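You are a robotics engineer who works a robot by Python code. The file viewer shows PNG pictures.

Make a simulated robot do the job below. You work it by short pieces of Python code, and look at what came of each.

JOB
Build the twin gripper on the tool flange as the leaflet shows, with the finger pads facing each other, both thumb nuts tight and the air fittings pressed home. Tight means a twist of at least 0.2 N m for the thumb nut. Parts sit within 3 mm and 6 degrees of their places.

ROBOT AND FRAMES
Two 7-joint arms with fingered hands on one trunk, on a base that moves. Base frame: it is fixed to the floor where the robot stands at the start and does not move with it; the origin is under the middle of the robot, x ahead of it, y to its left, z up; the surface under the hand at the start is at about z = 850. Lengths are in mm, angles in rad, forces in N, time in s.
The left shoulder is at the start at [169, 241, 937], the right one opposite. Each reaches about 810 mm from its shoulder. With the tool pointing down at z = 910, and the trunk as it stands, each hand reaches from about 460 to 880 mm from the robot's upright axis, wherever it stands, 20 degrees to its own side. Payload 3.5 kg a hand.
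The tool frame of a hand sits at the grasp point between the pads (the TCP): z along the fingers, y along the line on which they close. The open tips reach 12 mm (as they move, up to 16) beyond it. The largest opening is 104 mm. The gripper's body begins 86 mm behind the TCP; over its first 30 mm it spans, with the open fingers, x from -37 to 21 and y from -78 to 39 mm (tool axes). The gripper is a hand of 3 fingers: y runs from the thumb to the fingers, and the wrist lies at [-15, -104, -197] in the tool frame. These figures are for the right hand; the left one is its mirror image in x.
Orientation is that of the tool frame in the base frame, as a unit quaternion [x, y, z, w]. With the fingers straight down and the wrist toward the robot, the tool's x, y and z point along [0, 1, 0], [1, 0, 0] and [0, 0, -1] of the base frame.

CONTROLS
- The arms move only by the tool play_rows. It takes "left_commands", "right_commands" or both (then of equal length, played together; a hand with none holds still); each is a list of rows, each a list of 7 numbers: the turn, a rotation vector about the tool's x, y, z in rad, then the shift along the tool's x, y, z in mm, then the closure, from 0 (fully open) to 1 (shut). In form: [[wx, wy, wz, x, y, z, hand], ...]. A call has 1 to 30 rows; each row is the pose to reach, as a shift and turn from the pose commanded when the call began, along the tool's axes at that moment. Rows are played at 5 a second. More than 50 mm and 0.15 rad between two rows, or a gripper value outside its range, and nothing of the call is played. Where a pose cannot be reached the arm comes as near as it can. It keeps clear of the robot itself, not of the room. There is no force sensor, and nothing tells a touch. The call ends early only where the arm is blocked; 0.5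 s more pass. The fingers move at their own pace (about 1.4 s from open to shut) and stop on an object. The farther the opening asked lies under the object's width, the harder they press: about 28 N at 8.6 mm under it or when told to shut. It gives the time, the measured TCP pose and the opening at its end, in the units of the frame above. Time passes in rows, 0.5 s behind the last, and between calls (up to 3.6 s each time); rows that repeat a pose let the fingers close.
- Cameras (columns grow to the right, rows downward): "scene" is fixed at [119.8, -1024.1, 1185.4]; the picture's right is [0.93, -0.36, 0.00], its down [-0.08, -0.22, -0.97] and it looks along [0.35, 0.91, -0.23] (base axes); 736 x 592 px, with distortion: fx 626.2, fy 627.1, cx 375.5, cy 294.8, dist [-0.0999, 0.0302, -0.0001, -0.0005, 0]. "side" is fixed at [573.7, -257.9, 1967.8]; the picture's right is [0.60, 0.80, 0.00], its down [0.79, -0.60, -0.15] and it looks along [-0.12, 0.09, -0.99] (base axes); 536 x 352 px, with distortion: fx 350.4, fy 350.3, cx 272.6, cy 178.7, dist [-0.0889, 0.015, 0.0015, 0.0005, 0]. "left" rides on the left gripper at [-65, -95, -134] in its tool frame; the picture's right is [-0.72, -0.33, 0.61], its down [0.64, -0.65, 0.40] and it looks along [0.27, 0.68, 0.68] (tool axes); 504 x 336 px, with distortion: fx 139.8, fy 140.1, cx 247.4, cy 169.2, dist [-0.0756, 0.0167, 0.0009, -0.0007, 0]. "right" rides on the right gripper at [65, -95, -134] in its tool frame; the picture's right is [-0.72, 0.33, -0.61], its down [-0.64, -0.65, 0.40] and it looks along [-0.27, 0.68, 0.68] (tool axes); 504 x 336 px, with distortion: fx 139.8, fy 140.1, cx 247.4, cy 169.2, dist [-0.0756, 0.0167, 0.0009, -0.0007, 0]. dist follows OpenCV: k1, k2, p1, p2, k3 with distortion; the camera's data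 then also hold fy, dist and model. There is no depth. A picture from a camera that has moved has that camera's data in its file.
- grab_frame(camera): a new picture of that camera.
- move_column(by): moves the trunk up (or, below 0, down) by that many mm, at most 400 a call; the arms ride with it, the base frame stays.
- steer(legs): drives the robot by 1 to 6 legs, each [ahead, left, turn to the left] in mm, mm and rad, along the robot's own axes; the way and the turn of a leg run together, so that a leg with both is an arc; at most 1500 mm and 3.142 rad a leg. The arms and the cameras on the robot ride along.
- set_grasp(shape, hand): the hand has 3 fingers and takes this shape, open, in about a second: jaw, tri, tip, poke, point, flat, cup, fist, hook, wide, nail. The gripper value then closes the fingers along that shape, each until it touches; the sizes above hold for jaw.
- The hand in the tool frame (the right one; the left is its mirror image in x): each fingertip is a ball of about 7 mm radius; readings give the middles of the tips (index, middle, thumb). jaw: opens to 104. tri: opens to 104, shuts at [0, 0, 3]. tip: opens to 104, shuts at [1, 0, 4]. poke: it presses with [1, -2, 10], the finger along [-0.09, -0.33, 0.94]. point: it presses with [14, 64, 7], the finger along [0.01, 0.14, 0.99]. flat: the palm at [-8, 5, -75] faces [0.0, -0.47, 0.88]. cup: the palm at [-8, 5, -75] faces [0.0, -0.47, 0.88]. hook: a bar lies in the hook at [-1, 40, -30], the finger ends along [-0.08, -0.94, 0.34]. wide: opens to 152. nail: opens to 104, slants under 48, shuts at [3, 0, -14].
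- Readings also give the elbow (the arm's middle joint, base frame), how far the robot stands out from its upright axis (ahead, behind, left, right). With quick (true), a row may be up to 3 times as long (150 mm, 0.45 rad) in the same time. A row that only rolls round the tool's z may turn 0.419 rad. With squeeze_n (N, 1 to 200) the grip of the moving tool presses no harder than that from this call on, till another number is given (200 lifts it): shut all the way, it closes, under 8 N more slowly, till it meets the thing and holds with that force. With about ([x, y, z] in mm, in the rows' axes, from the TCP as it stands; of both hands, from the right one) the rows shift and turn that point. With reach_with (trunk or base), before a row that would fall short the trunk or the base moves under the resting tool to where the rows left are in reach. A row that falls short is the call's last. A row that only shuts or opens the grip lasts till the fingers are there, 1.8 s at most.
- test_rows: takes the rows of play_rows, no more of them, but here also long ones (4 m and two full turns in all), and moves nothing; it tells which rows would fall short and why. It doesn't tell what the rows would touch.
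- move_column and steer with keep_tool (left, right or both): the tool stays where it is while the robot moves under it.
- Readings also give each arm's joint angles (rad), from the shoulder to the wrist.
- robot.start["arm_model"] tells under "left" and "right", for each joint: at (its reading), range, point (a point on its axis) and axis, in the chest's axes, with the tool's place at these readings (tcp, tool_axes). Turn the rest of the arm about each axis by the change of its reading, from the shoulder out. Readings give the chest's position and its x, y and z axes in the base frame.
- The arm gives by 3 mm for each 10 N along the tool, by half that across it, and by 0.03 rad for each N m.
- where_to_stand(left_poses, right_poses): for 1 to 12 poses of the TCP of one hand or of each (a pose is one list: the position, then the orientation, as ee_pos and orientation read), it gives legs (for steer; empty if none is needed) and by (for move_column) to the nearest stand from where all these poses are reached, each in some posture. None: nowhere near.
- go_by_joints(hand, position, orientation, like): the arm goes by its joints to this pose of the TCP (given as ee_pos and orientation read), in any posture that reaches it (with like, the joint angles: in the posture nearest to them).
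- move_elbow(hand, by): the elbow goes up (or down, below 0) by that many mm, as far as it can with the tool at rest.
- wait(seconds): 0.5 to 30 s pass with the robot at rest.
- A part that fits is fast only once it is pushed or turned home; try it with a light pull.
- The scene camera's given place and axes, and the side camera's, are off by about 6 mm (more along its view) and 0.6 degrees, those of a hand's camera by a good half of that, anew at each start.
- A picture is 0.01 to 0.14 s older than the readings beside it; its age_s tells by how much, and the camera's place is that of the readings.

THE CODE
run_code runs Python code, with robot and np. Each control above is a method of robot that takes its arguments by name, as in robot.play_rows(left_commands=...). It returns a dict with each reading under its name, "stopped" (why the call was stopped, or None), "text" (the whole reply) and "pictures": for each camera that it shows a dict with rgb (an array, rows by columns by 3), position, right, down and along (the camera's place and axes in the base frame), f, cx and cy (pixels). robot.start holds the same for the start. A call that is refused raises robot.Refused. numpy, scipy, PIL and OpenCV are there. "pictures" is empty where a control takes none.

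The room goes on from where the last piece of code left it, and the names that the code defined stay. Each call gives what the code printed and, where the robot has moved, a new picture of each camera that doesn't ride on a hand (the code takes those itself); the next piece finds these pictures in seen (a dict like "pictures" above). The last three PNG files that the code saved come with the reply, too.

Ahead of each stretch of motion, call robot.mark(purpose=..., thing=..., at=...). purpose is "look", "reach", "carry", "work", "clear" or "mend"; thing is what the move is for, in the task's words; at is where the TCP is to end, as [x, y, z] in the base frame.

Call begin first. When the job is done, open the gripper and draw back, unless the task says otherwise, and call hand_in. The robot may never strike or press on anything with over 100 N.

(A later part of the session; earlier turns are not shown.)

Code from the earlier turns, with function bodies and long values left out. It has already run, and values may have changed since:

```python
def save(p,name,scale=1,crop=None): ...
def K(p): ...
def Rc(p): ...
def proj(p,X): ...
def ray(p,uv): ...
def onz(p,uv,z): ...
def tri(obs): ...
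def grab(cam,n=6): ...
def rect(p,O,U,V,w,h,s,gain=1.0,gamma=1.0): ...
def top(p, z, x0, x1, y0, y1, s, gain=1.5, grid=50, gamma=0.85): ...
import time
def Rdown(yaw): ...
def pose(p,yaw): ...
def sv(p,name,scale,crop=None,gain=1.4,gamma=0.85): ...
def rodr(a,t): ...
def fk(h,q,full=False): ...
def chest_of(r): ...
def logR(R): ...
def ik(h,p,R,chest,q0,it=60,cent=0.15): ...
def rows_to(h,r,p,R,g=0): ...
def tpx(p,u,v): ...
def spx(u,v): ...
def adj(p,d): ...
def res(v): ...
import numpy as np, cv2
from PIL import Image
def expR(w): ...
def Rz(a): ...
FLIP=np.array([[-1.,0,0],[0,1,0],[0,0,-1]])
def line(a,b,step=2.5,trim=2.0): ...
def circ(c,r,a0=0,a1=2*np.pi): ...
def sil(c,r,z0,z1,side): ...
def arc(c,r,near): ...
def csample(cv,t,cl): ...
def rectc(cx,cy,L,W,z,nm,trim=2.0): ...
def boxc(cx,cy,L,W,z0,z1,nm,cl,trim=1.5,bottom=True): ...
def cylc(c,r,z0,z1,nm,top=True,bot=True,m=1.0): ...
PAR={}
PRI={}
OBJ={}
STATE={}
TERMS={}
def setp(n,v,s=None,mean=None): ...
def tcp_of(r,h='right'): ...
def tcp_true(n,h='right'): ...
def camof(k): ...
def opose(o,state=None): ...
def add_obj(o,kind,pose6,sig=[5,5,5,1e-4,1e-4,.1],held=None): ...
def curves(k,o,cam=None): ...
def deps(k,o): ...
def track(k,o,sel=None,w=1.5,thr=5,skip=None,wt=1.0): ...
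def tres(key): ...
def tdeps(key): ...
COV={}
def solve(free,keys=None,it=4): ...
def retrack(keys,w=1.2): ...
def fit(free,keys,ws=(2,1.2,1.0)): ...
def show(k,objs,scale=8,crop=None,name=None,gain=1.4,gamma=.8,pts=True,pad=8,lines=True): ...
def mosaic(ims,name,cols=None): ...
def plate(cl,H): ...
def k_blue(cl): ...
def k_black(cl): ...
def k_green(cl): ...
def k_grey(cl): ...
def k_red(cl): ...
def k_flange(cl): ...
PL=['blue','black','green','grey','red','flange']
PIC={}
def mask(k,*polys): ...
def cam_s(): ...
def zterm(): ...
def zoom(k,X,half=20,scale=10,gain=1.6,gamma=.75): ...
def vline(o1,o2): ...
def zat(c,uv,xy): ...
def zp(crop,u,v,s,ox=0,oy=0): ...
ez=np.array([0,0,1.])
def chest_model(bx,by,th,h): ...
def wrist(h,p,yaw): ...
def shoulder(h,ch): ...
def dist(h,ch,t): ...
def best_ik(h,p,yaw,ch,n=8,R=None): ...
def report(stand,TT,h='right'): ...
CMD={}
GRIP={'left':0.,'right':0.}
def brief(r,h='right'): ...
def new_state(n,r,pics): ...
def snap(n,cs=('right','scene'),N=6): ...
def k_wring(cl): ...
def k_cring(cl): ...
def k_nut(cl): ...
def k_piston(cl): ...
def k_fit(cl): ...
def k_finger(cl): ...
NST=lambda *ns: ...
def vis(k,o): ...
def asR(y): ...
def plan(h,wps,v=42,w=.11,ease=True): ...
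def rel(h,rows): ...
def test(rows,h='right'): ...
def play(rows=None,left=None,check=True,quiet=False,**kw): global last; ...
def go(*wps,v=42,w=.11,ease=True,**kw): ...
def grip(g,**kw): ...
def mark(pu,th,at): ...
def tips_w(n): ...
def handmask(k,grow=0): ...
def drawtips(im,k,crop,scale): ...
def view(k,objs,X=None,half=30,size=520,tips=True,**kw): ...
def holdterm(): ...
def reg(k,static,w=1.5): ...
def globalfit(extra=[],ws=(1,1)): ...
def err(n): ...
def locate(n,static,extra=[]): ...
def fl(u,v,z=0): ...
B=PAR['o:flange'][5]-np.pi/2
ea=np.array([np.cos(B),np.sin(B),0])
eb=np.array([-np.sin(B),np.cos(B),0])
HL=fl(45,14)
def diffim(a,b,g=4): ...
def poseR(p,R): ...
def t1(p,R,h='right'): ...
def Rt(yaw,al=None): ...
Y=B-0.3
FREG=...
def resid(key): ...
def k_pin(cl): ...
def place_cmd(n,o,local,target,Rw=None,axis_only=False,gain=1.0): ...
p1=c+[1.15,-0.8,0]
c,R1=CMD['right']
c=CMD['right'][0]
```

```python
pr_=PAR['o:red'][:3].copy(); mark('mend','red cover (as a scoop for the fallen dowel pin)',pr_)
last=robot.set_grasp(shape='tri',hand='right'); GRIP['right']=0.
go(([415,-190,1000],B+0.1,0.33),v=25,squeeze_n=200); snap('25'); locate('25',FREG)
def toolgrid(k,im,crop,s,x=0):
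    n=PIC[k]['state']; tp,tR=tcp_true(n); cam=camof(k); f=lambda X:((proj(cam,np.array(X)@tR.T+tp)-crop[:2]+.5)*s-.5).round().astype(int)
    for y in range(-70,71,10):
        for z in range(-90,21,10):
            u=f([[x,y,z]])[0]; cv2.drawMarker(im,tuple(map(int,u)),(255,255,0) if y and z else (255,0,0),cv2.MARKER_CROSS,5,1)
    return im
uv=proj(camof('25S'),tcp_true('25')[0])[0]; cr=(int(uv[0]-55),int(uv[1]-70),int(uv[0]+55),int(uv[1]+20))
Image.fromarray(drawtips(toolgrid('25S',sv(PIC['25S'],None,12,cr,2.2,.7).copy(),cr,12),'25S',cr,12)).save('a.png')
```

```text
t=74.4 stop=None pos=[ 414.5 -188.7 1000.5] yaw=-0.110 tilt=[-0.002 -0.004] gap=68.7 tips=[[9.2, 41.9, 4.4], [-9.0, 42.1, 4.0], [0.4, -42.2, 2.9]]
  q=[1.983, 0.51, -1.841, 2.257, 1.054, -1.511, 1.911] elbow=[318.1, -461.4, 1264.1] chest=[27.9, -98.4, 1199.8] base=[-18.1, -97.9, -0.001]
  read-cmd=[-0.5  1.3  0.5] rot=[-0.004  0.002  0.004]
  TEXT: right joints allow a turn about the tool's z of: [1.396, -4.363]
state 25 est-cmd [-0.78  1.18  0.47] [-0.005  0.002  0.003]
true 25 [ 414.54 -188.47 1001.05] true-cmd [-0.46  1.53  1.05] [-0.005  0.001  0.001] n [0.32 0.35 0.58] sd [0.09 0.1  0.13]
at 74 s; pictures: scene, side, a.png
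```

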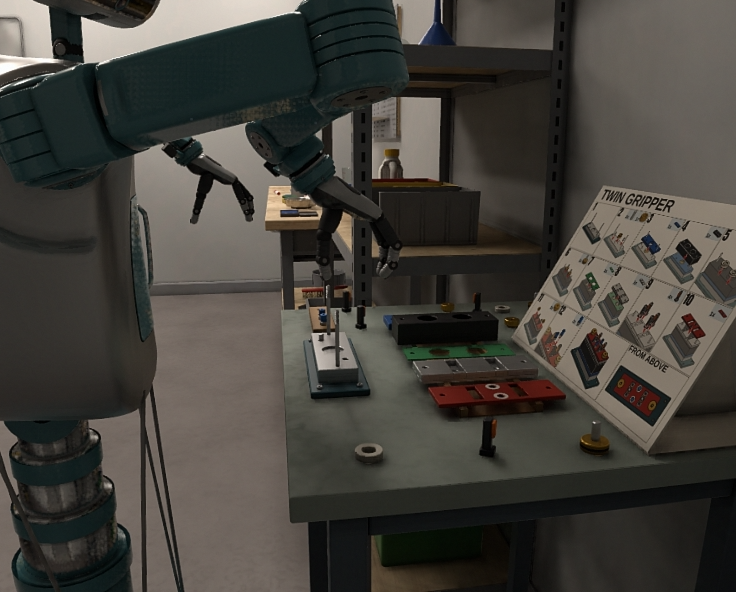

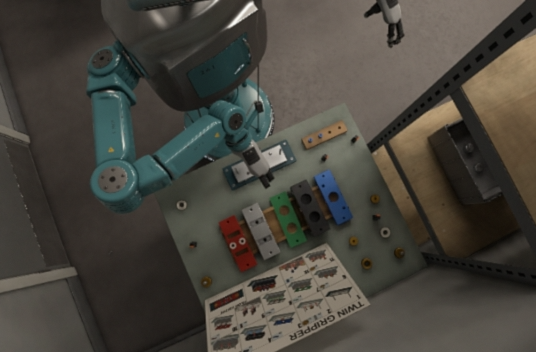

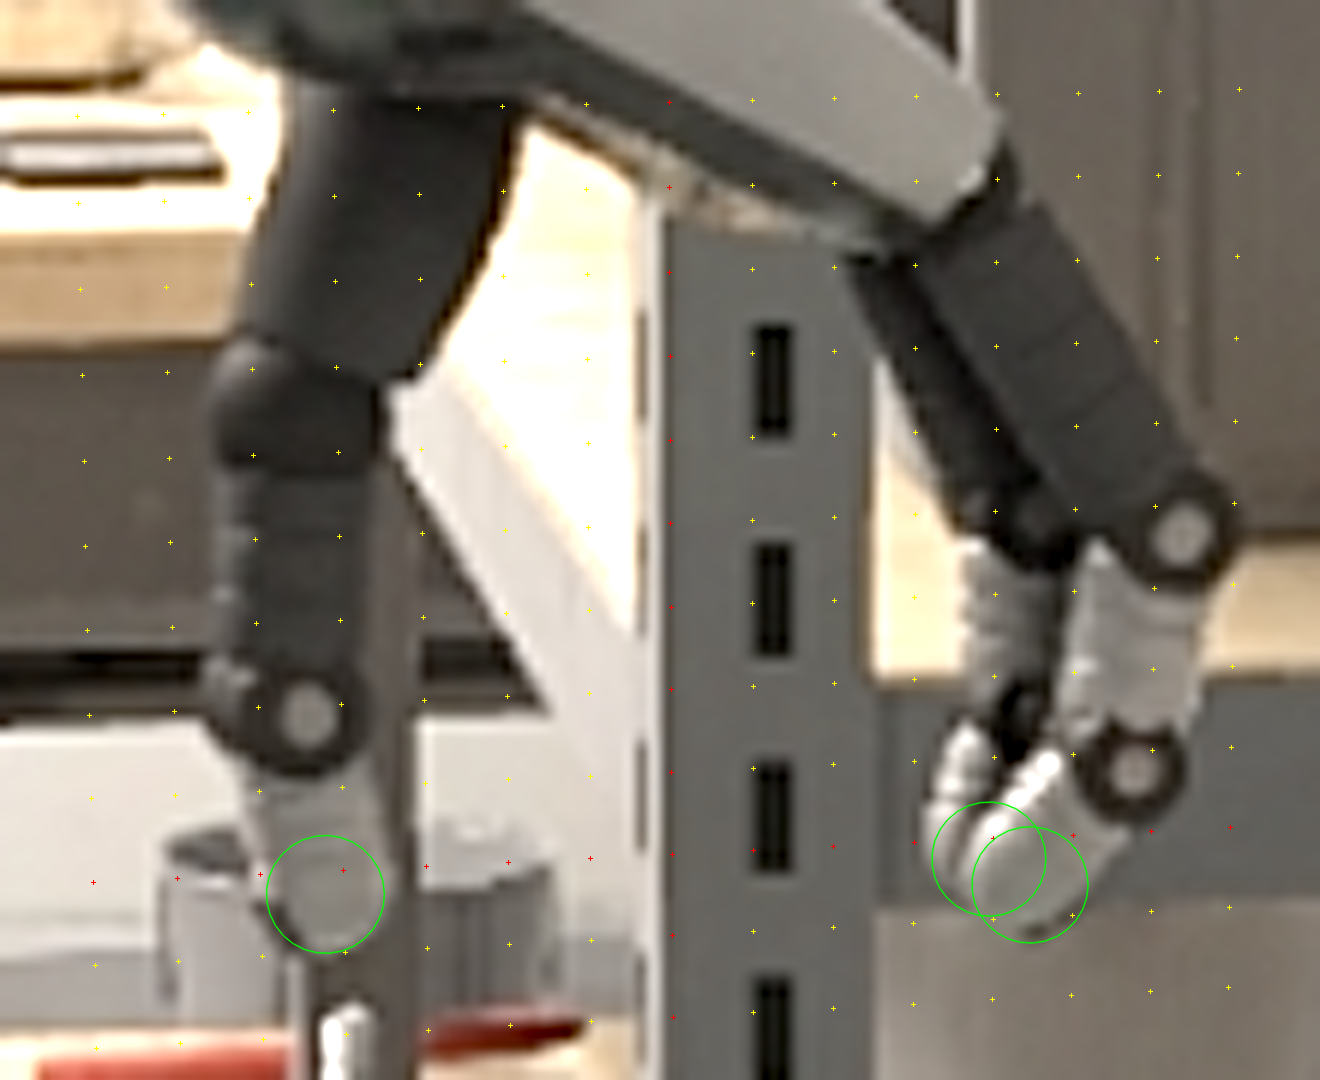

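```python
def ab(a,b,z): return a*ea+b*eb+z*ez
def toab(p): return np.array([p@ea,p@eb,p[2]]).round(1)
for o in PL+['wrR','f4','pisR']: print(o,toab(PAR['o:'+o][:3]),round(PAR['o:'+o][5]-B,3))
print('edge',toab(onz(camof('1D'),[(478/3,603/3),(615/3,920/3)],854.5)[0]),toab(onz(camof('1D'),[(605/3,893/3)],854.5)[0]),[toab(x) for x in onz(camof('0S'),[(290,499),(500,474),(650,458),(286,400),(283,330)],854.5)])
YR=PAR['o:red'][5]+np.pi/2
go(([480,-280,985],0.55,0.40),(pr_+[0,0,55],YR),(pr_+[0,0,22],YR,None,15),v=36); snap('26')
ALLP={o:dict(skip='b|v|i') for o in ['green','grey','red','black','blue']}
locate('26',ALLP)
show('26R',PL+['f4','pisR','wrR'],3,crop=(0,0,504,336),name='a.png',gain=1.2,pts=False)
```

```text
blue [606.8  82.8 876. ] -0.001
black [607.2  -0.9 900.2] 0.002
green [609.3 -76.  866.7] -0.031
grey [ 607.1 -168.5  877.4] 0.002
red [ 611.1 -249.7  869.9] 0.014
flange [412.5 -85.3 882.2] 1.571
wrR [ 426.4 -363.3  861.9] 0.214
f4 [ 555.4 -374.4  894.6] -0.386
pisR [ 677.9 -386.3  885.9] 0.214
edge [ 384.  -426.7  854.5] [ 718.6 -422.6  854.5] [array([ 339.9, -442.1,  854.5]), array([ 554. , -427.6,  854.5]), array([ 727.7, -424.6,  854.5]), array([ 340.7, -203.6,  854.5]), array([341. , 113. , 854.5])]
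t=78.2 stop=None pos=[ 544.7 -373.1  893.7] yaw=1.374 tilt=[0.    0.002] gap=63.4 tips=[[8.9, 38.0, 4.0], [-9.4, 38.5, 3.5], [0.5, -39.3, 2.9]]
  q=[1.59, 0.817, -1.721, 1.147, 2.236, -1.054, -1.292] elbow=[273.4, -540.2, 1156.6] chest=[30.3, -99.1, 1192.6] base=[-18.1, -97.9, -0.001]
  read-cmd=[0.7 0.9 1.8] rot=[ 0.002 -0.     0.004]
  TEXT: right joints allow a turn about the tool's z of: [0.698, -0.698]
state 26 est-cmd [0.74 0.69 1.51] [ 0.003 -0.001  0.003]
true 26 [ 544.02 -372.96  892.86] true-cmd [0.05 1.02 0.97] [ 0.005 -0.003  0.002] n [-0.7   0.32 -0.54] sd [0.08 0.09 0.14]
at 78 s; pictures: scene, side, a.png
```

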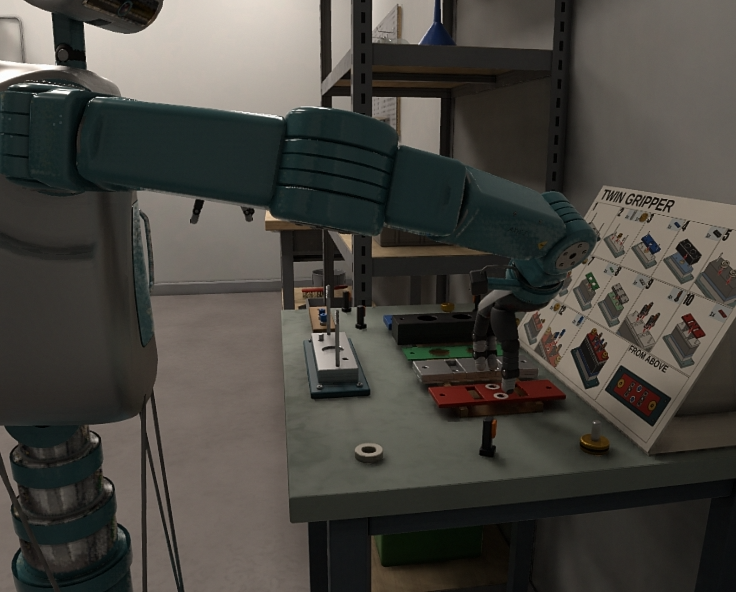

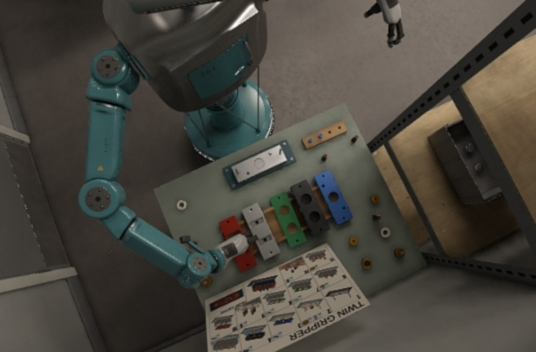

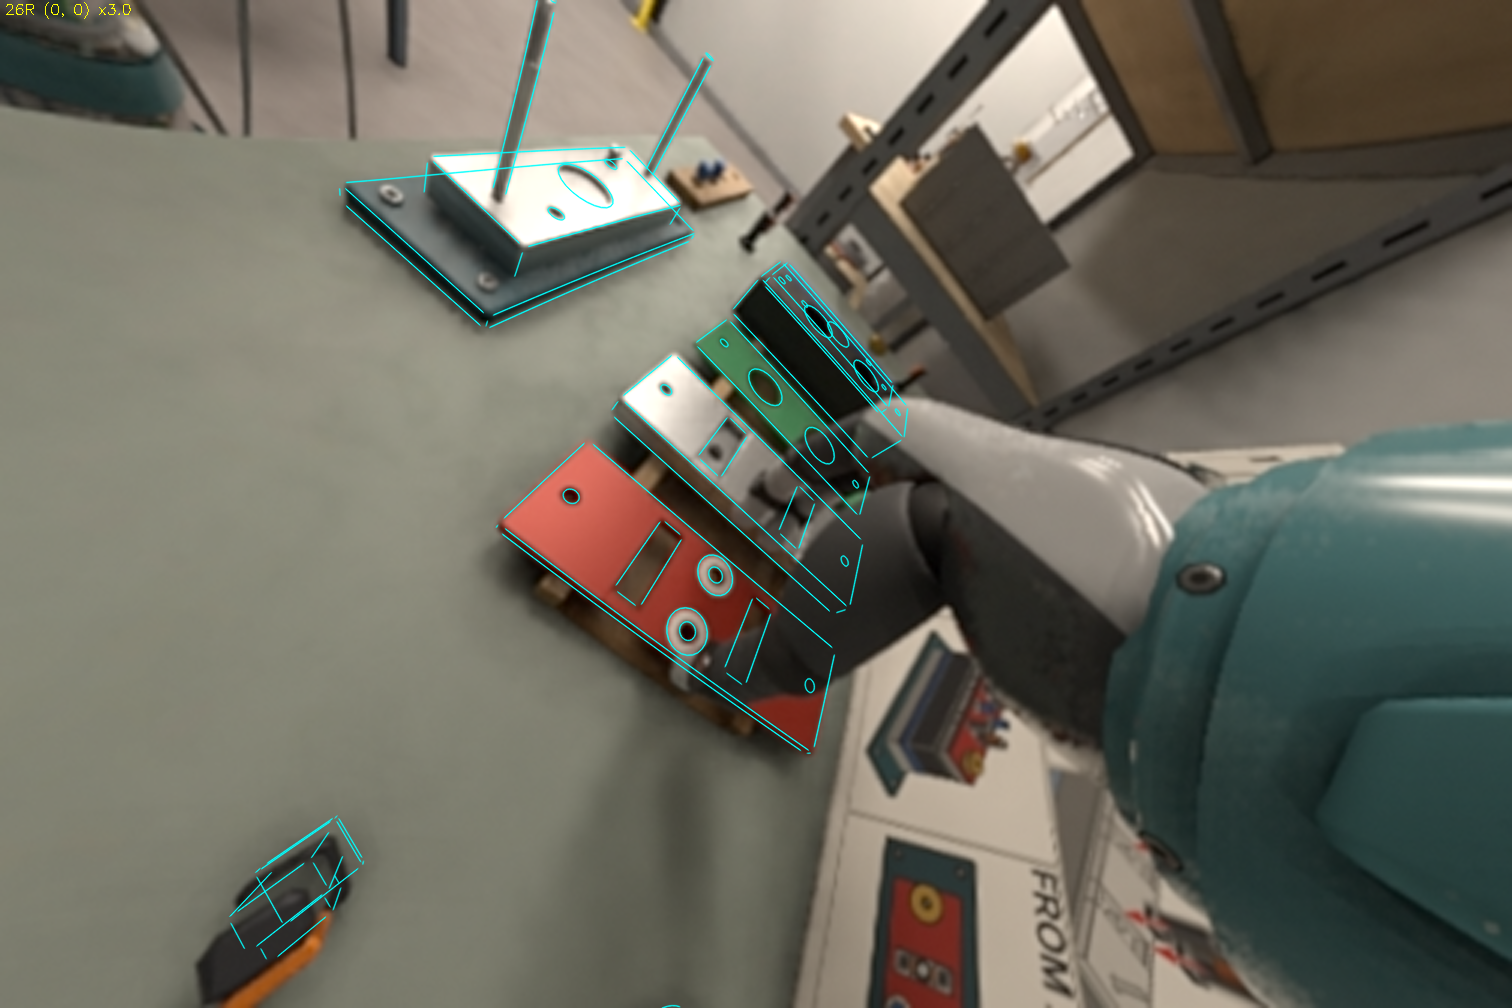

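```python
for k in [k for k in TERMS if k[1] in('hp','pinL','pinR') or k==('26R','blue') or k[0] in('7R','12R','13R','19R','23R','22R','8R','4R')]: del TERMS[k]
track('26R','flange',sel='t|Bt-x|Bt-y|Bb|s.s|c|d-')
t0=time.time(); globalfit(ws=(1.2,)); print(time.time()-t0)
for k in ['cam:right','cam:scene','cam:left']+['o:'+o for o in PL]+['d:plate','d:th','d:flange','d:red','d:grey']: print(k,PAR[k],COV[k].round(2))
for n in ['2','3','5','6','9','10','11','14','15','20','21','24','25','26']: print(n,err(n).round(2),PAR['n:%s:right'%n][:3].round(2))
```

```text
10.31998586654663
cam:right [ 0.562  2.681 -1.602  0.002 -0.002 -0.005] [0.3  0.27 0.38 0.   0.   0.  ]
cam:scene [ 2.721 -0.315 -0.643 -0.005  0.003 -0.003] [0.69 0.55 0.65 0.   0.   0.  ]
cam:left [-2.933  0.213  3.145 -0.007 -0.001  0.002] [0.59 0.62 0.7  0.   0.   0.  ]
o:blue [610.552 -47.544 876.07    0.      0.     -0.214] [0.26 0.24 0.46 0.   0.   0.  ]
o:black [ 593.576 -129.454  900.1      0.       0.      -0.211] [0.24 0.24 0.45 0.   0.   0.  ]
o:green [ 579.698 -203.374  866.428    0.       0.      -0.244] [0.25 0.24 0.45 0.   0.   0.  ]
o:grey [ 557.751 -293.593  877.389    0.       0.      -0.212] [0.26 0.25 0.45 0.   0.   0.  ]
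o:red [ 544.56  -374.071  869.86     0.       0.      -0.201] [0.28 0.27 0.46 0.   0.   0.  ]
o:flange [ 384.818 -170.687  882.169    0.       0.       1.357] [0.22 0.22 0.45 0.   0.   0.  ]
d:plate [169.598  55.961 145.733   3.336] [0.13 0.05 0.13 0.06]
d:th [11.427 35.378  1.787 12.809  5.23 ] [0.12 0.08 0.1  0.08 0.08]
d:flange [170.503  55.495  20.725  17.038   4.321   2.751  82.791 230.192  80.572   8.295] [0.12 0.05 0.05 0.06 0.05 0.02 0.23 0.14 0.06 0.08]
d:red [42.084 13.483 16.077  9.991  4.21 ] [0.27 0.13 0.07 0.06 0.09]
d:grey [43.325 16.186  4.5  ] [0.24 0.12 1.  ]
2 [-1.39  0.1   0.17] [-0.79  0.19  0.18]
3 [-0.47  0.    0.25] [ 0.06  0.49 -0.31]
5 [0.4  0.84 0.12] [-0.3  -0.04 -0.49]
6 [-0.24  0.65  0.25] [ 0.66  0.35 -0.37]
9 [0.43 1.57 0.74] [ 0.14 -0.66 -0.41]
10 [-0.77  0.7   0.76] [ 0.36 -0.48 -0.41]
11 [-0.68  0.57  0.92] [-0.3  -0.49 -0.23]
14 [-0.14  0.49  0.68] [ 0.29 -0.25 -0.1 ]
15 [0.08 0.47 0.98] [-0.82 -0.41 -0.67]
20 [-0.2   0.95  0.65] [ 0.39 -0.47  0.05]
21 [0.44 0.85 1.  ] [0.31 0.56 0.42]
24 [-0.09  1.82  0.92] [ 0.07 -0.34  0.01]
25 [-0.74  1.77  1.26] [0.04 0.59 0.79]
26 [0.65 0.93 1.06] [-0.09  0.24 -0.45]
at 78 s; pictures: none, as the robot has not moved
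```

```python
pr_=PAR['o:red'][:3].copy(); YR=PAR['o:red'][5]+np.pi/2-0.003; e=err('26')
tg=pr_-Rdown(YR)@[0,-0.2,0]-e; tg[2]=870.3-e[2]
go((tg+[0,0,13],YR,0.44,5),(tg,YR,None,5),ease=False)
grip(1.0,squeeze_n=20); snap('27'); locate('27',{'green':dict(skip='b|v|i'),'flange':dict(sel='t|Bt-x|Bt-y|Bb|s.s|c|d-'),'black':dict(sel='t|b|v')})
go((tg+[0,0,8],YR,None,4),(tg+[0,0,30],YR,None,12),ease=False); snap('28'); locate('28',{'green':dict(skip='b|v|i'),'flange':dict(sel='t|Bt-x|Bt-y|Bb|s.s|c|d-'),'black':dict(sel='t|b|v')})
def hold(o,src,n,sig=[1.5,1.5,2,.03,.03,.03],h='right'):
    p,R=opose(src); tp,tR=tcp_true(n,h); U_=tR@FLIP; pl=U_.T@(p-tp); Rl=U_.T@R; yaw=np.arctan2(Rl[1,0],Rl[0,0]); w=logR(Rl@Rz(-yaw))
    add_obj(o,OBJ[src]['kind'],np.r_[pl,w[0],w[1],yaw],sig,held=h); print(o,PAR['o:'+o])
hold('hred','red','27')
track('28R','hred',skip='b|v|i',w=2); track('28S','hred',skip='i',w=2); fit(['o:hred'],[('28R','hred'),('28S','hred')]); print(PAR['o:hred'],COV['o:hred'])
mosaic([show('28R',['hred','grey'],750),show('28S',['hred','grey'],750)],'a.png')
```

```text
t=79.3 stop=None pos=[ 545.1 -373.   873.4] yaw=1.372 tilt=[0.005 0.006] gap=58.1 tips=[[8.8, 35.9, 3.7], [-8.9, 35.9, 3.3], [-0.1, -37.4, 2.3]]
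  q=[1.55, 0.796, -1.733, 1.107, 2.26, -1.025, -1.34] elbow=[275.6, -534.5, 1148.5] chest=[28.3, -98.7, 1193.4] base=[-18.1, -97.9, -0.001]
  read-cmd=[1.2 1.8 4.2] rot=[ 0.006 -0.005  0.006]
  TEXT: right joints allow a turn about the tool's z of: [0.524, -0.524]
t=80.2 stop=None pos=[ 545.4 -372.6  870.7] yaw=1.372 tilt=[0.002 0.004] gap=51.9 tips=[[9.4, 30.1, 4.4], [-9.2, 29.9, 3.6], [-0.1, -37.4, 2.3]]
  q=[1.548, 0.794, -1.735, 1.105, 2.258, -1.023, -1.34] elbow=[279.9, -534.1, 1149.1] chest=[28.7, -98.6, 1193.3] base=[-18.1, -97.9, -0.001]
  read-cmd=[1.5 2.2 1.5] rot=[ 0.004 -0.002  0.006]
  TEXT: right joints allow a turn about the tool's z of: [0.524, -0.524]
state 27 est-cmd [1.45 1.72 1.78] [ 0.004 -0.003  0.006]
true 27 [ 545.69 -374.03  871.87] true-cmd [1.75 0.78 2.64] [ 0.005 -0.005  0.007] n [ 0.3  -0.94  0.86] sd [0.13 0.16 0.18]
t=81.5 stop=None pos=[ 544.9 -373.   900.1] yaw=1.364 tilt=[ 0.004 -0.   ] gap=40.0 tips=[[8.7, 25.9, 3.8], [-8.2, 26.3, 3.6], [-0.6, -31.1, 2.9]]
  q=[1.604, 0.824, -1.724, 1.161, 2.231, -1.054, -1.272] elbow=[274.5, -540.9, 1162.7] chest=[28.8, -98.7, 1193.3] base=[-18.1, -97.9, -0.001]
  read-cmd=[1.  1.8 0.9] rot=[-0.    -0.004 -0.002]
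  TEXT: right joints allow a turn about the tool's z of: [0.698, -0.698]
state 28 est-cmd [1.06 1.19 0.61] [-0.001 -0.005 -0.002]
true 28 [ 545.47 -374.87  901.04] true-cmd [ 1.52 -0.06  1.81] [ 0.001 -0.005  0.   ] n [ 0.46 -1.25  1.2 ] sd [0.13 0.16 0.2 ]
hred [-1.111 -0.275 -2.009 -0.006  0.004 -0.004]
[-1.133  0.289 -2.733  0.018 -0.024 -0.034] [0.091 0.23  0.114 0.003 0.001 0.004]
at 81 s; pictures: scene, side, a.png
```

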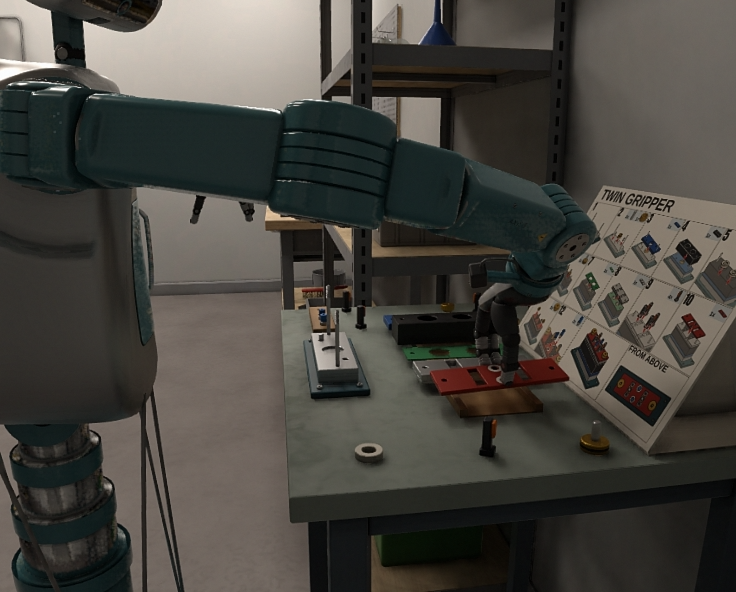

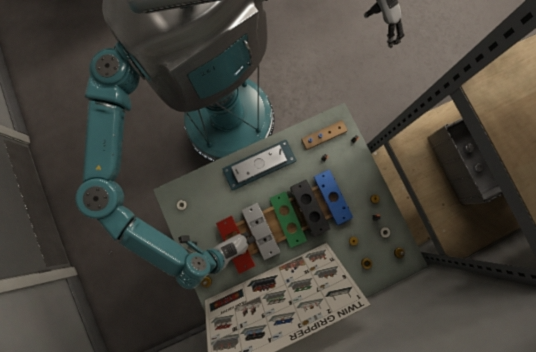

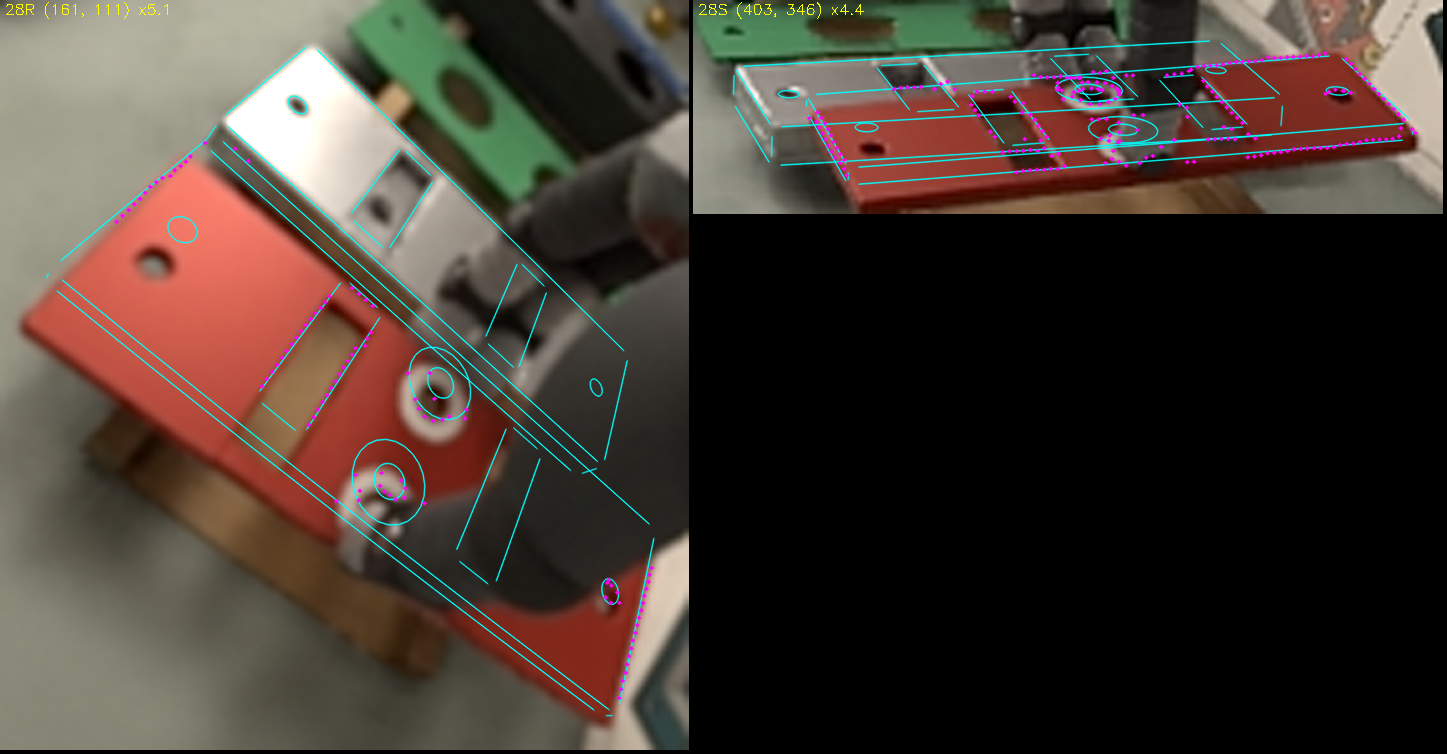

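```python
mosaic([sv(PIC['27S'],None,6,(405,335,585,425),1.8),sv(PIC['28S'],None,6,(405,335,585,425),1.8)],'a.png',1)
mosaic([sv(PIC['27R'],None,5,(155,110,305,270),1.3),sv(PIC['28R'],None,5,(155,110,305,270),1.3)],'b.png')
```

```text
at 81 s; pictures: a.png, b.png
```

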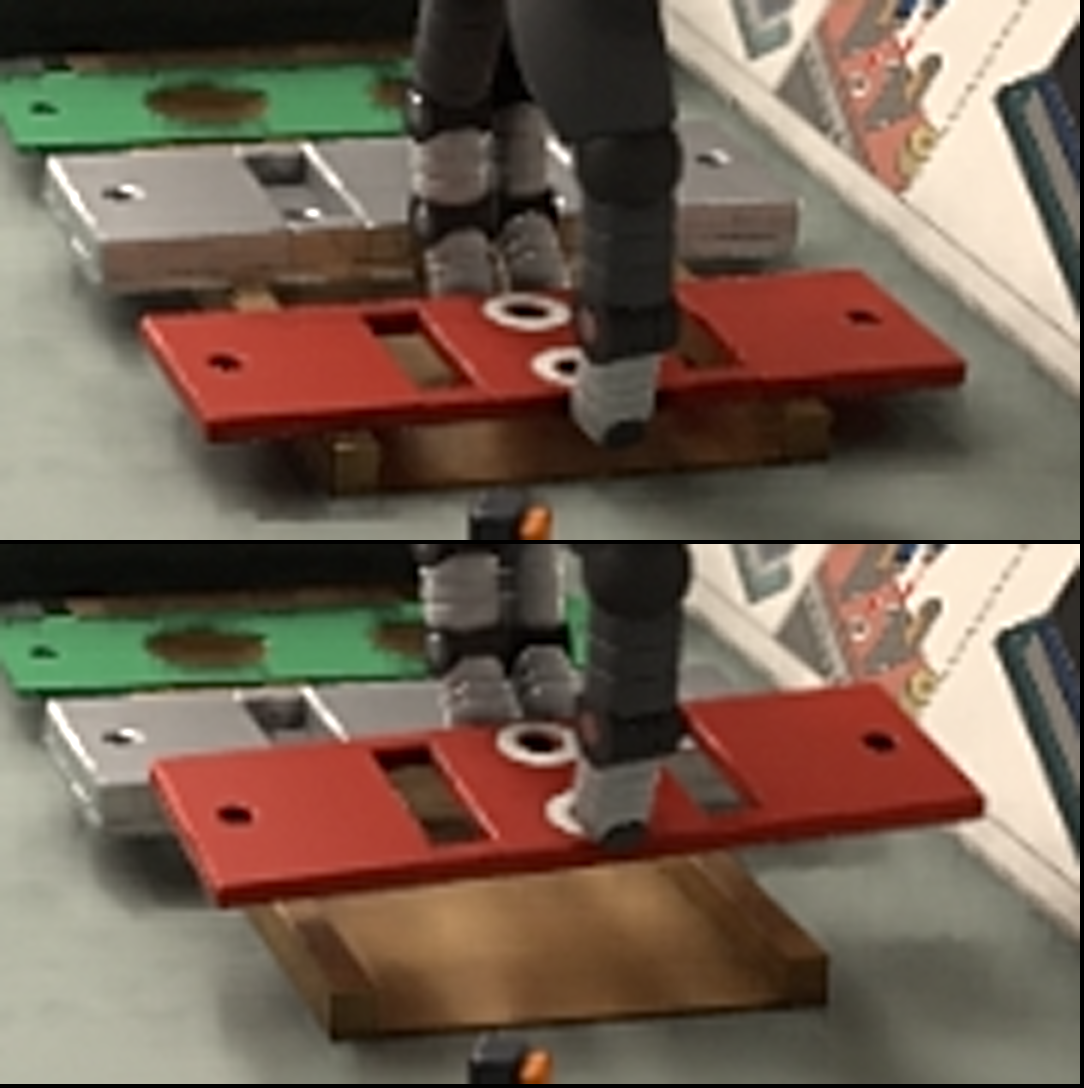

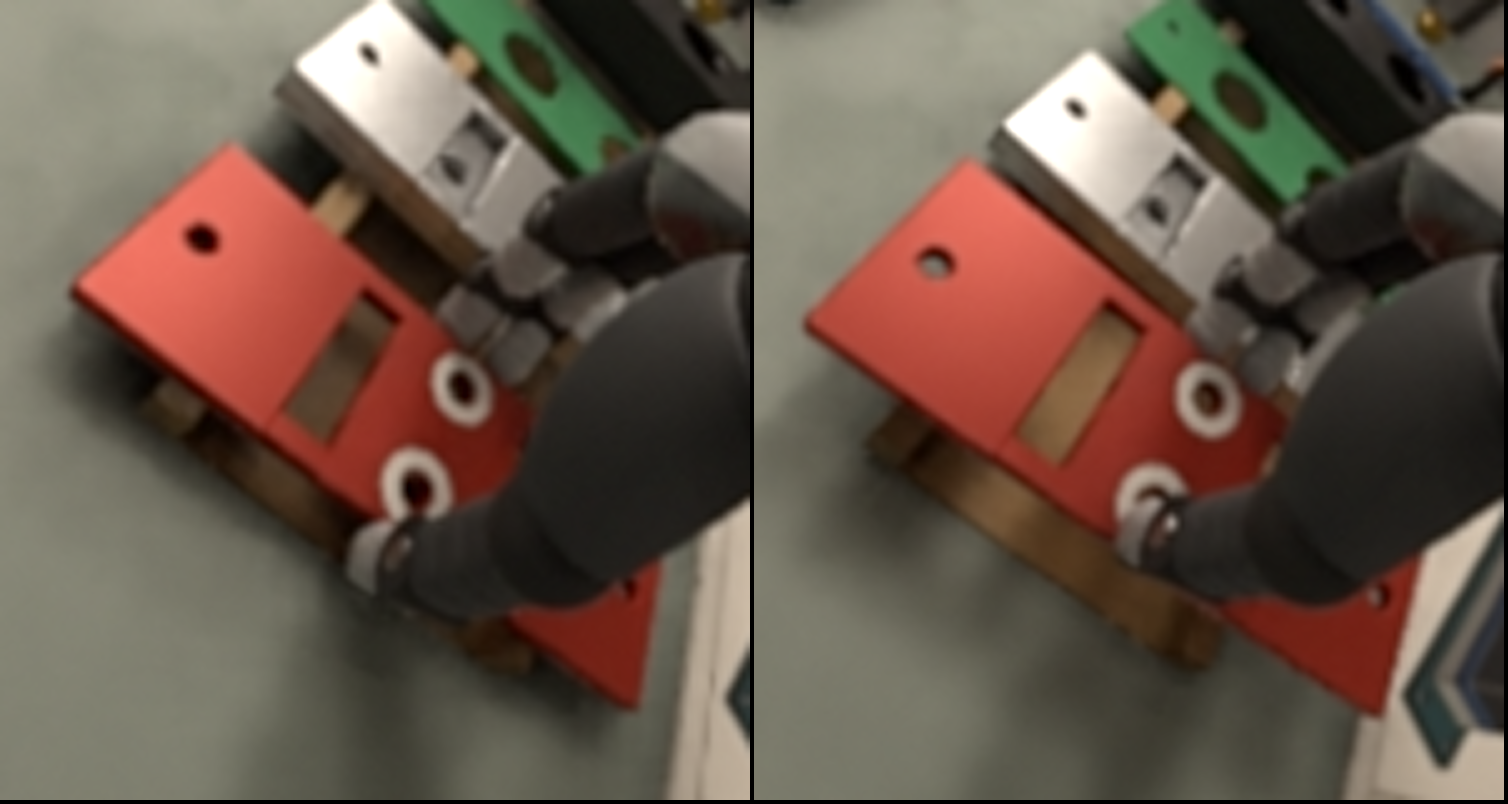

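```python
c,R1=CMD['right']; z=876.5
go(([c[0]-1,c[1]-1,884],R1,None,6),([c[0]-1,c[1]-1,z],R1,None,3),ease=False)
grip(0.36); snap('29')
RREG={'green':dict(skip='b|v|i'),'flange':dict(sel='t|Bt-x|Bt-y|Bb|s.s|c|d-'),'black':dict(sel='t|b|v')}
locate('29',RREG)
def refind(o,pics,ws=(4,3,2,1.2,1),sig=[8,8,1e-4,1e-4,1e-4,.1],d=None,**kw):
    for k in [k for k in TERMS if k[1]==o]: del TERMS[k]
    if d is not None: PAR['o:'+o]+=d
    setp('o:'+o,PAR['o:'+o],sig)
    for k in pics: track(k,o,w=ws[0],**(kw or dict(skip='b|v|i' if k[-1]!='S' else 'i')))
    fit(['o:'+o],[(k,o) for k in pics],ws=ws); print(o,PAR['o:'+o],toab(PAR['o:'+o][:3]),COV['o:'+o].round(2))
if ('z','rack') in TERMS: del TERMS[('z','rack')]
for k in [k for k in TERMS if k[1]=='hred']: del TERMS[k]
refind('red',['29R','29S'],d=np.r_[-5*eb,0,0,0]); refind('grey',['29R','29S'],ws=(2,1.2,1))
mosaic([show('29R',['red','grey'],750),show('29S',['red','grey'],750)],'a.png')
```

```text
t=83.1 stop=None pos=[ 543.1 -373.9  879.6] yaw=1.364 tilt=[ 0.002 -0.   ] gap=39.4 tips=[[8.7, 25.9, 3.8], [-8.6, 25.7, 2.6], [-0.6, -31.1, 2.9]]
  q=[1.552, 0.81, -1.712, 1.133, 2.229, -1.031, -1.307] elbow=[275.9, -537.6, 1154.4] chest=[28.8, -98.7, 1193.3] base=[-18.1, -97.9, -0.001]
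  read-cmd=[0.2 1.9 3.1] rot=[-0.    -0.002 -0.002]
  TEXT: right joints allow a turn about the tool's z of: [0.524, -0.698]
t=84.4 stop=None pos=[ 542.6 -373.8  879.3] yaw=1.364 tilt=[ 0.002 -0.   ] gap=65.5 tips=[[9.1, 40.1, 4.3], [-9.2, 40.7, 3.6], [0.0, -42.9, 3.3]]
  q=[1.552, 0.812, -1.712, 1.136, 2.227, -1.03, -1.306] elbow=[273.6, -538.7, 1152.5] chest=[28.8, -98.7, 1193.3] base=[-18.1, -97.9, -0.001]
  read-cmd=[-0.3  2.   2.8] rot=[-0.    -0.002 -0.002]
  TEXT: right joints allow a turn about the tool's z of: [0.524, -0.698]
state 29 est-cmd [0.41 1.45 3.01] [-0.    -0.004 -0.002]
true 29 [ 544.17 -375.31  879.36] true-cmd [1.22 0.5  2.86] [-0.001 -0.005 -0.   ] n [ 0.81 -0.95 -0.15] sd [0.13 0.16 0.19]
red [ 543.412 -380.889  869.86     0.       0.      -0.207] [ 612.  -256.5  869.9] [0.05 0.05 0.   0.   0.   0.  ]
grey [ 558.017 -293.7    877.389    0.       0.      -0.214] [ 607.7 -168.2  877.4] [0.09 0.11 0.   0.   0.   0.  ]
at 84 s; pictures: scene, side, a.png
```

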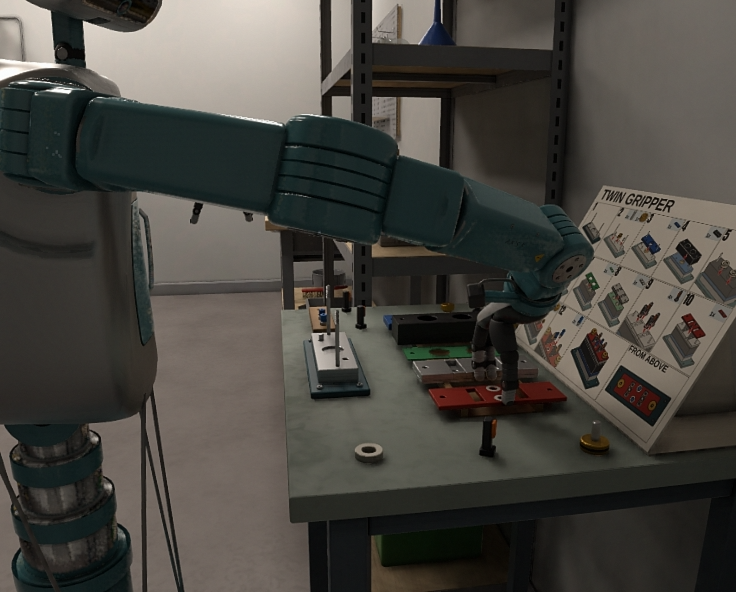

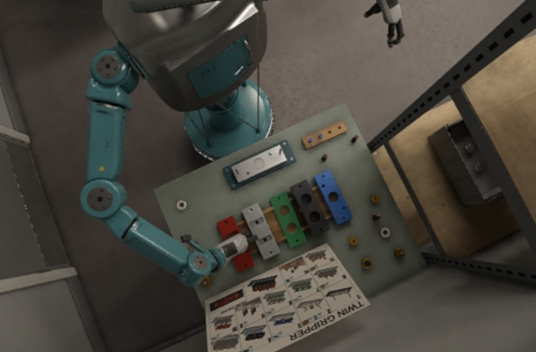

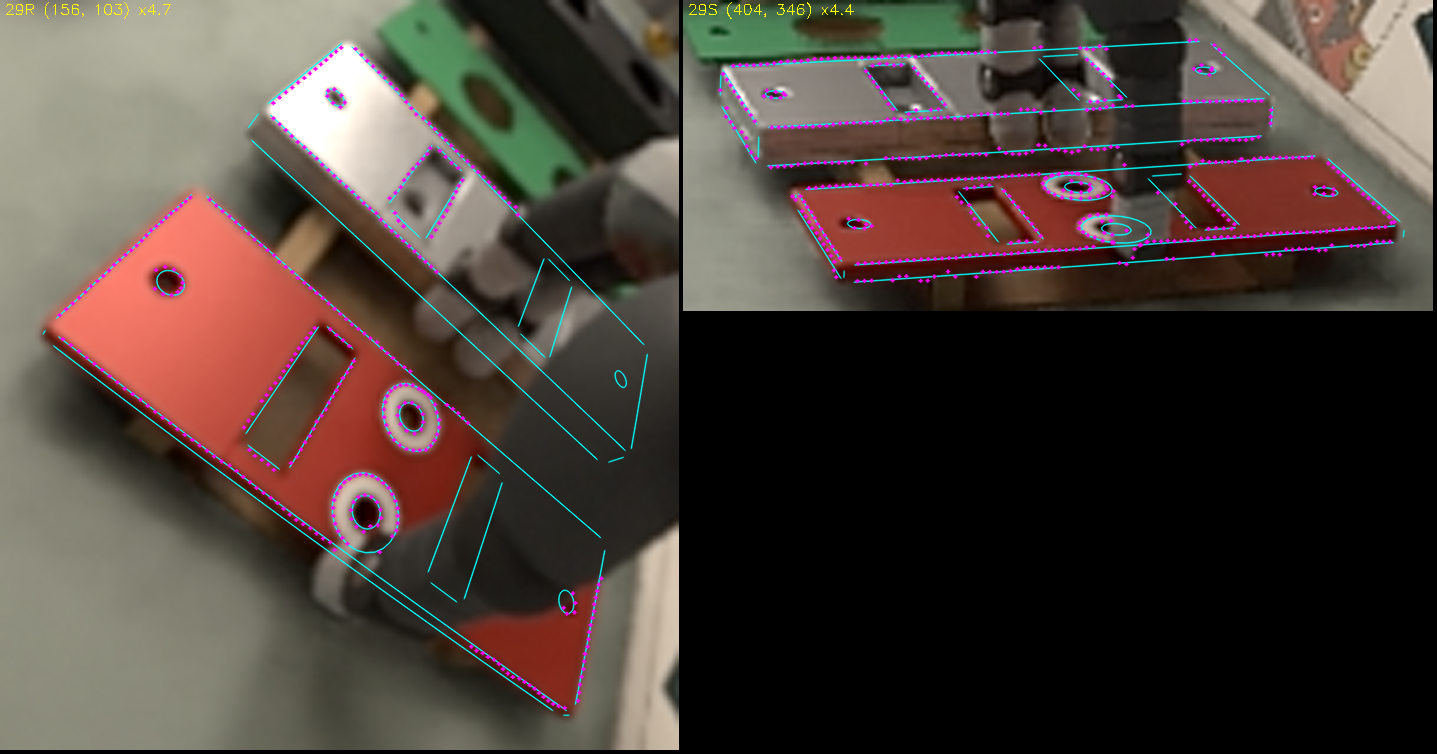

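```python
pr_=PAR['o:red'][:3].copy(); YR=PAR['o:red'][5]+np.pi/2+0.001; e=err('29')
tg=pr_-Rdown(YR)@[0,-0.6,0]-e; tg[2]=868.0-2.6
go((np.r_[tg[:2],876],YR,0.39,4),(tg,YR,None,4),ease=False); snap('30'); locate('30',RREG)
```

```text
t=85.7 stop=None pos=[ 542.6 -378.9  867.1] yaw=1.364 tilt=[0.002 0.002] gap=62.2 tips=[[9.7, 39.0, 4.0], [-8.9, 38.4, 3.3], [0.7, -38.2, 3.0]]
  q=[1.529, 0.803, -1.728, 1.098, 2.255, -1.019, -1.353] elbow=[276.4, -535.6, 1147.9] chest=[28.9, -99.0, 1195.8] base=[-18.1, -97.9, -0.001]
  read-cmd=[0.3 1.9 1.7] rot=[ 0.002 -0.002 -0.   ]
  TEXT: right joints allow a turn about the tool's z of: [0.524, -0.524]
state 30 est-cmd [0.18 1.45 1.18] [ 0.001 -0.004 -0.001]
true 30 [ 543.23 -380.88  867.08] true-cmd [ 0.92 -0.08  1.68] [ 0.002 -0.005  0.001] n [ 0.74 -1.53  0.51] sd [0.14 0.16 0.18]
at 86 s; pictures: scene, side
```

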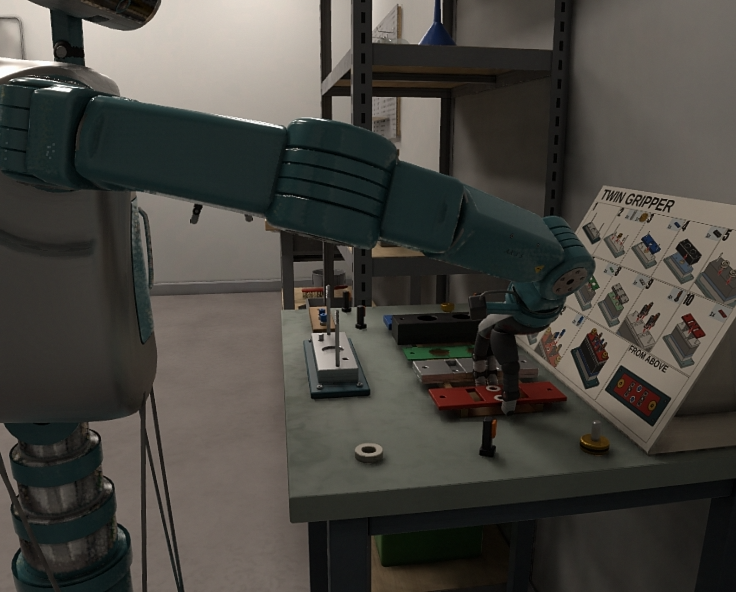

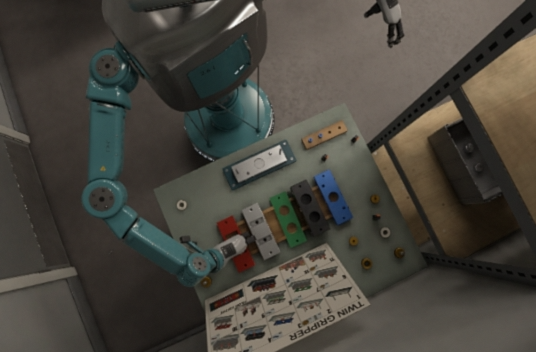

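```python
grip(1.0,squeeze_n=12); c,R1=CMD['right']
go((c+[0,0,8],R1,None,4),(c+[0,0,30],R1,None,12),ease=False); snap('31'); locate('31',RREG)
hold('hred','red','30')
def heldfit(o,pics,ws=(3,2,1.2,1),**kw):
    for k in [k for k in TERMS if k[1]==o]: del TERMS[k]
    for k in pics: track(k,o,w=ws[0],**(kw or dict(skip='b|v|i' if k[-1]!='S' else 'i')))
    fit(['o:'+o],[(k,o) for k in pics],ws=ws); print(o,PAR['o:'+o],COV['o:'+o].round(3))
heldfit('hred',['31R','31S'])
mosaic([show('31R',['hred'],750),show('31S',['hred'],750)],'a.png')
```

```text
t=86.8 stop=None pos=[ 542.7 -378.6  867. ] yaw=1.364 tilt=[ 0.002 -0.   ] gap=50.7 tips=[[9.1, 31.9, 3.2], [-8.2, 33.4, 3.9], [0.1, -33.3, 3.2]]
  q=[1.529, 0.801, -1.73, 1.098, 2.255, -1.019, -1.353] elbow=[272.8, -535.9, 1149.8] chest=[28.9, -98.9, 1195.8] base=[-18.1, -97.9, -0.001]
  read-cmd=[0.4 2.2 1.6] rot=[-0.    -0.002 -0.   ]
  TEXT: right joints allow a turn about the tool's z of: [0.524, -0.524]
t=88.0 stop=None pos=[ 543.1 -380.5  895.4] yaw=1.364 tilt=[ 0.004 -0.   ] gap=50.2 tips=[[9.1, 31.9, 3.2], [-8.1, 31.9, 4.1], [0.1, -33.8, 3.5]]
  q=[1.585, 0.831, -1.716, 1.15, 2.229, -1.058, -1.292] elbow=[267.8, -542.2, 1163.7] chest=[28.9, -98.9, 1195.8] base=[-18.1, -97.9, -0.001]
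  read-cmd=[0.8 0.3 0. ] rot=[-0.    -0.004 -0.   ]
  TEXT: right joints allow a turn about the tool's z of: [0.698, -0.698]
state 31 est-cmd [0.43 0.1  0.54] [-0.001 -0.004 -0.001]
true 31 [ 543.3  -381.04  897.1 ] true-cmd [ 0.99 -0.24  1.7 ] [ 0.    -0.004  0.001] n [ 0.56 -0.33  1.17] sd [0.13 0.16 0.21]
hred [ 0.189  0.035  2.776 -0.003  0.005 -0.002]
hred [-0.408  0.524  3.619  0.009 -0.015  0.005] [0.06  0.085 0.055 0.001 0.001 0.002]
at 88 s; pictures: scene, side, a.png
```

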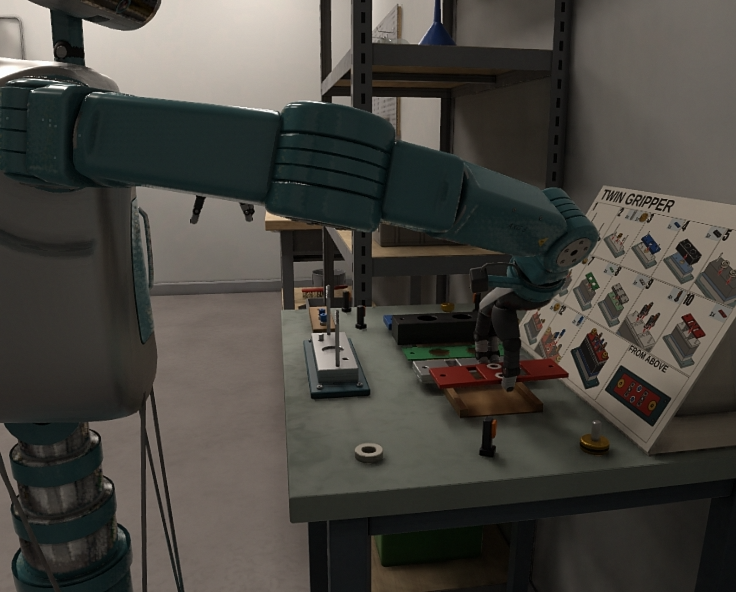

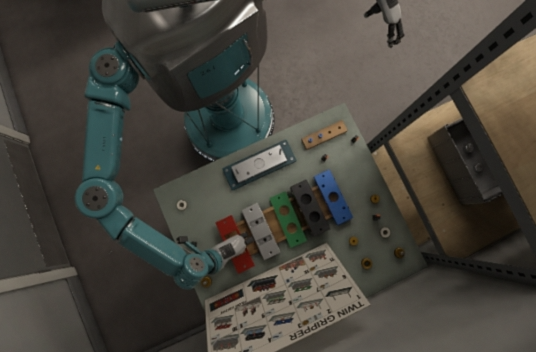

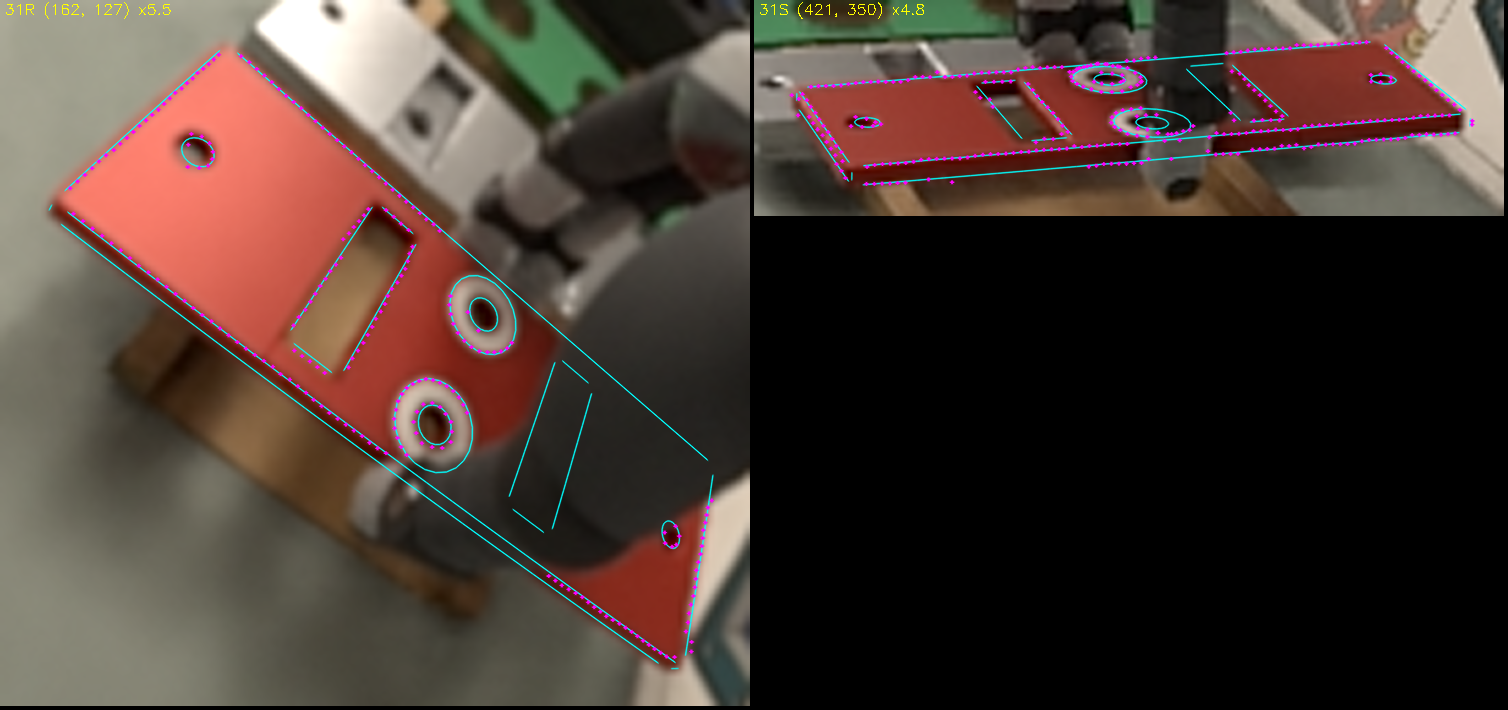

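```python
print(onz(camof('0S'),[zp((461,411),213,742,8,0,404)],854.5+3), onz(camof('0S'),[zp((461,411),217,468,8,0,404)],894.5))
PAR['o:f4'][:2]=[461,-488]; PAR['o:f4'][5]=-0.55
mosaic([show(k,['f4'],480,pad=6,gain=2.2,gamma=.7) for k in ['0S','26R','29R','31R','25R','2R']],'a.png',3)
```

```text
[[ 459.036 -496.269  857.5  ]] [[ 461.807 -488.793  894.5  ]]
at 88 s; pictures: a.png
```

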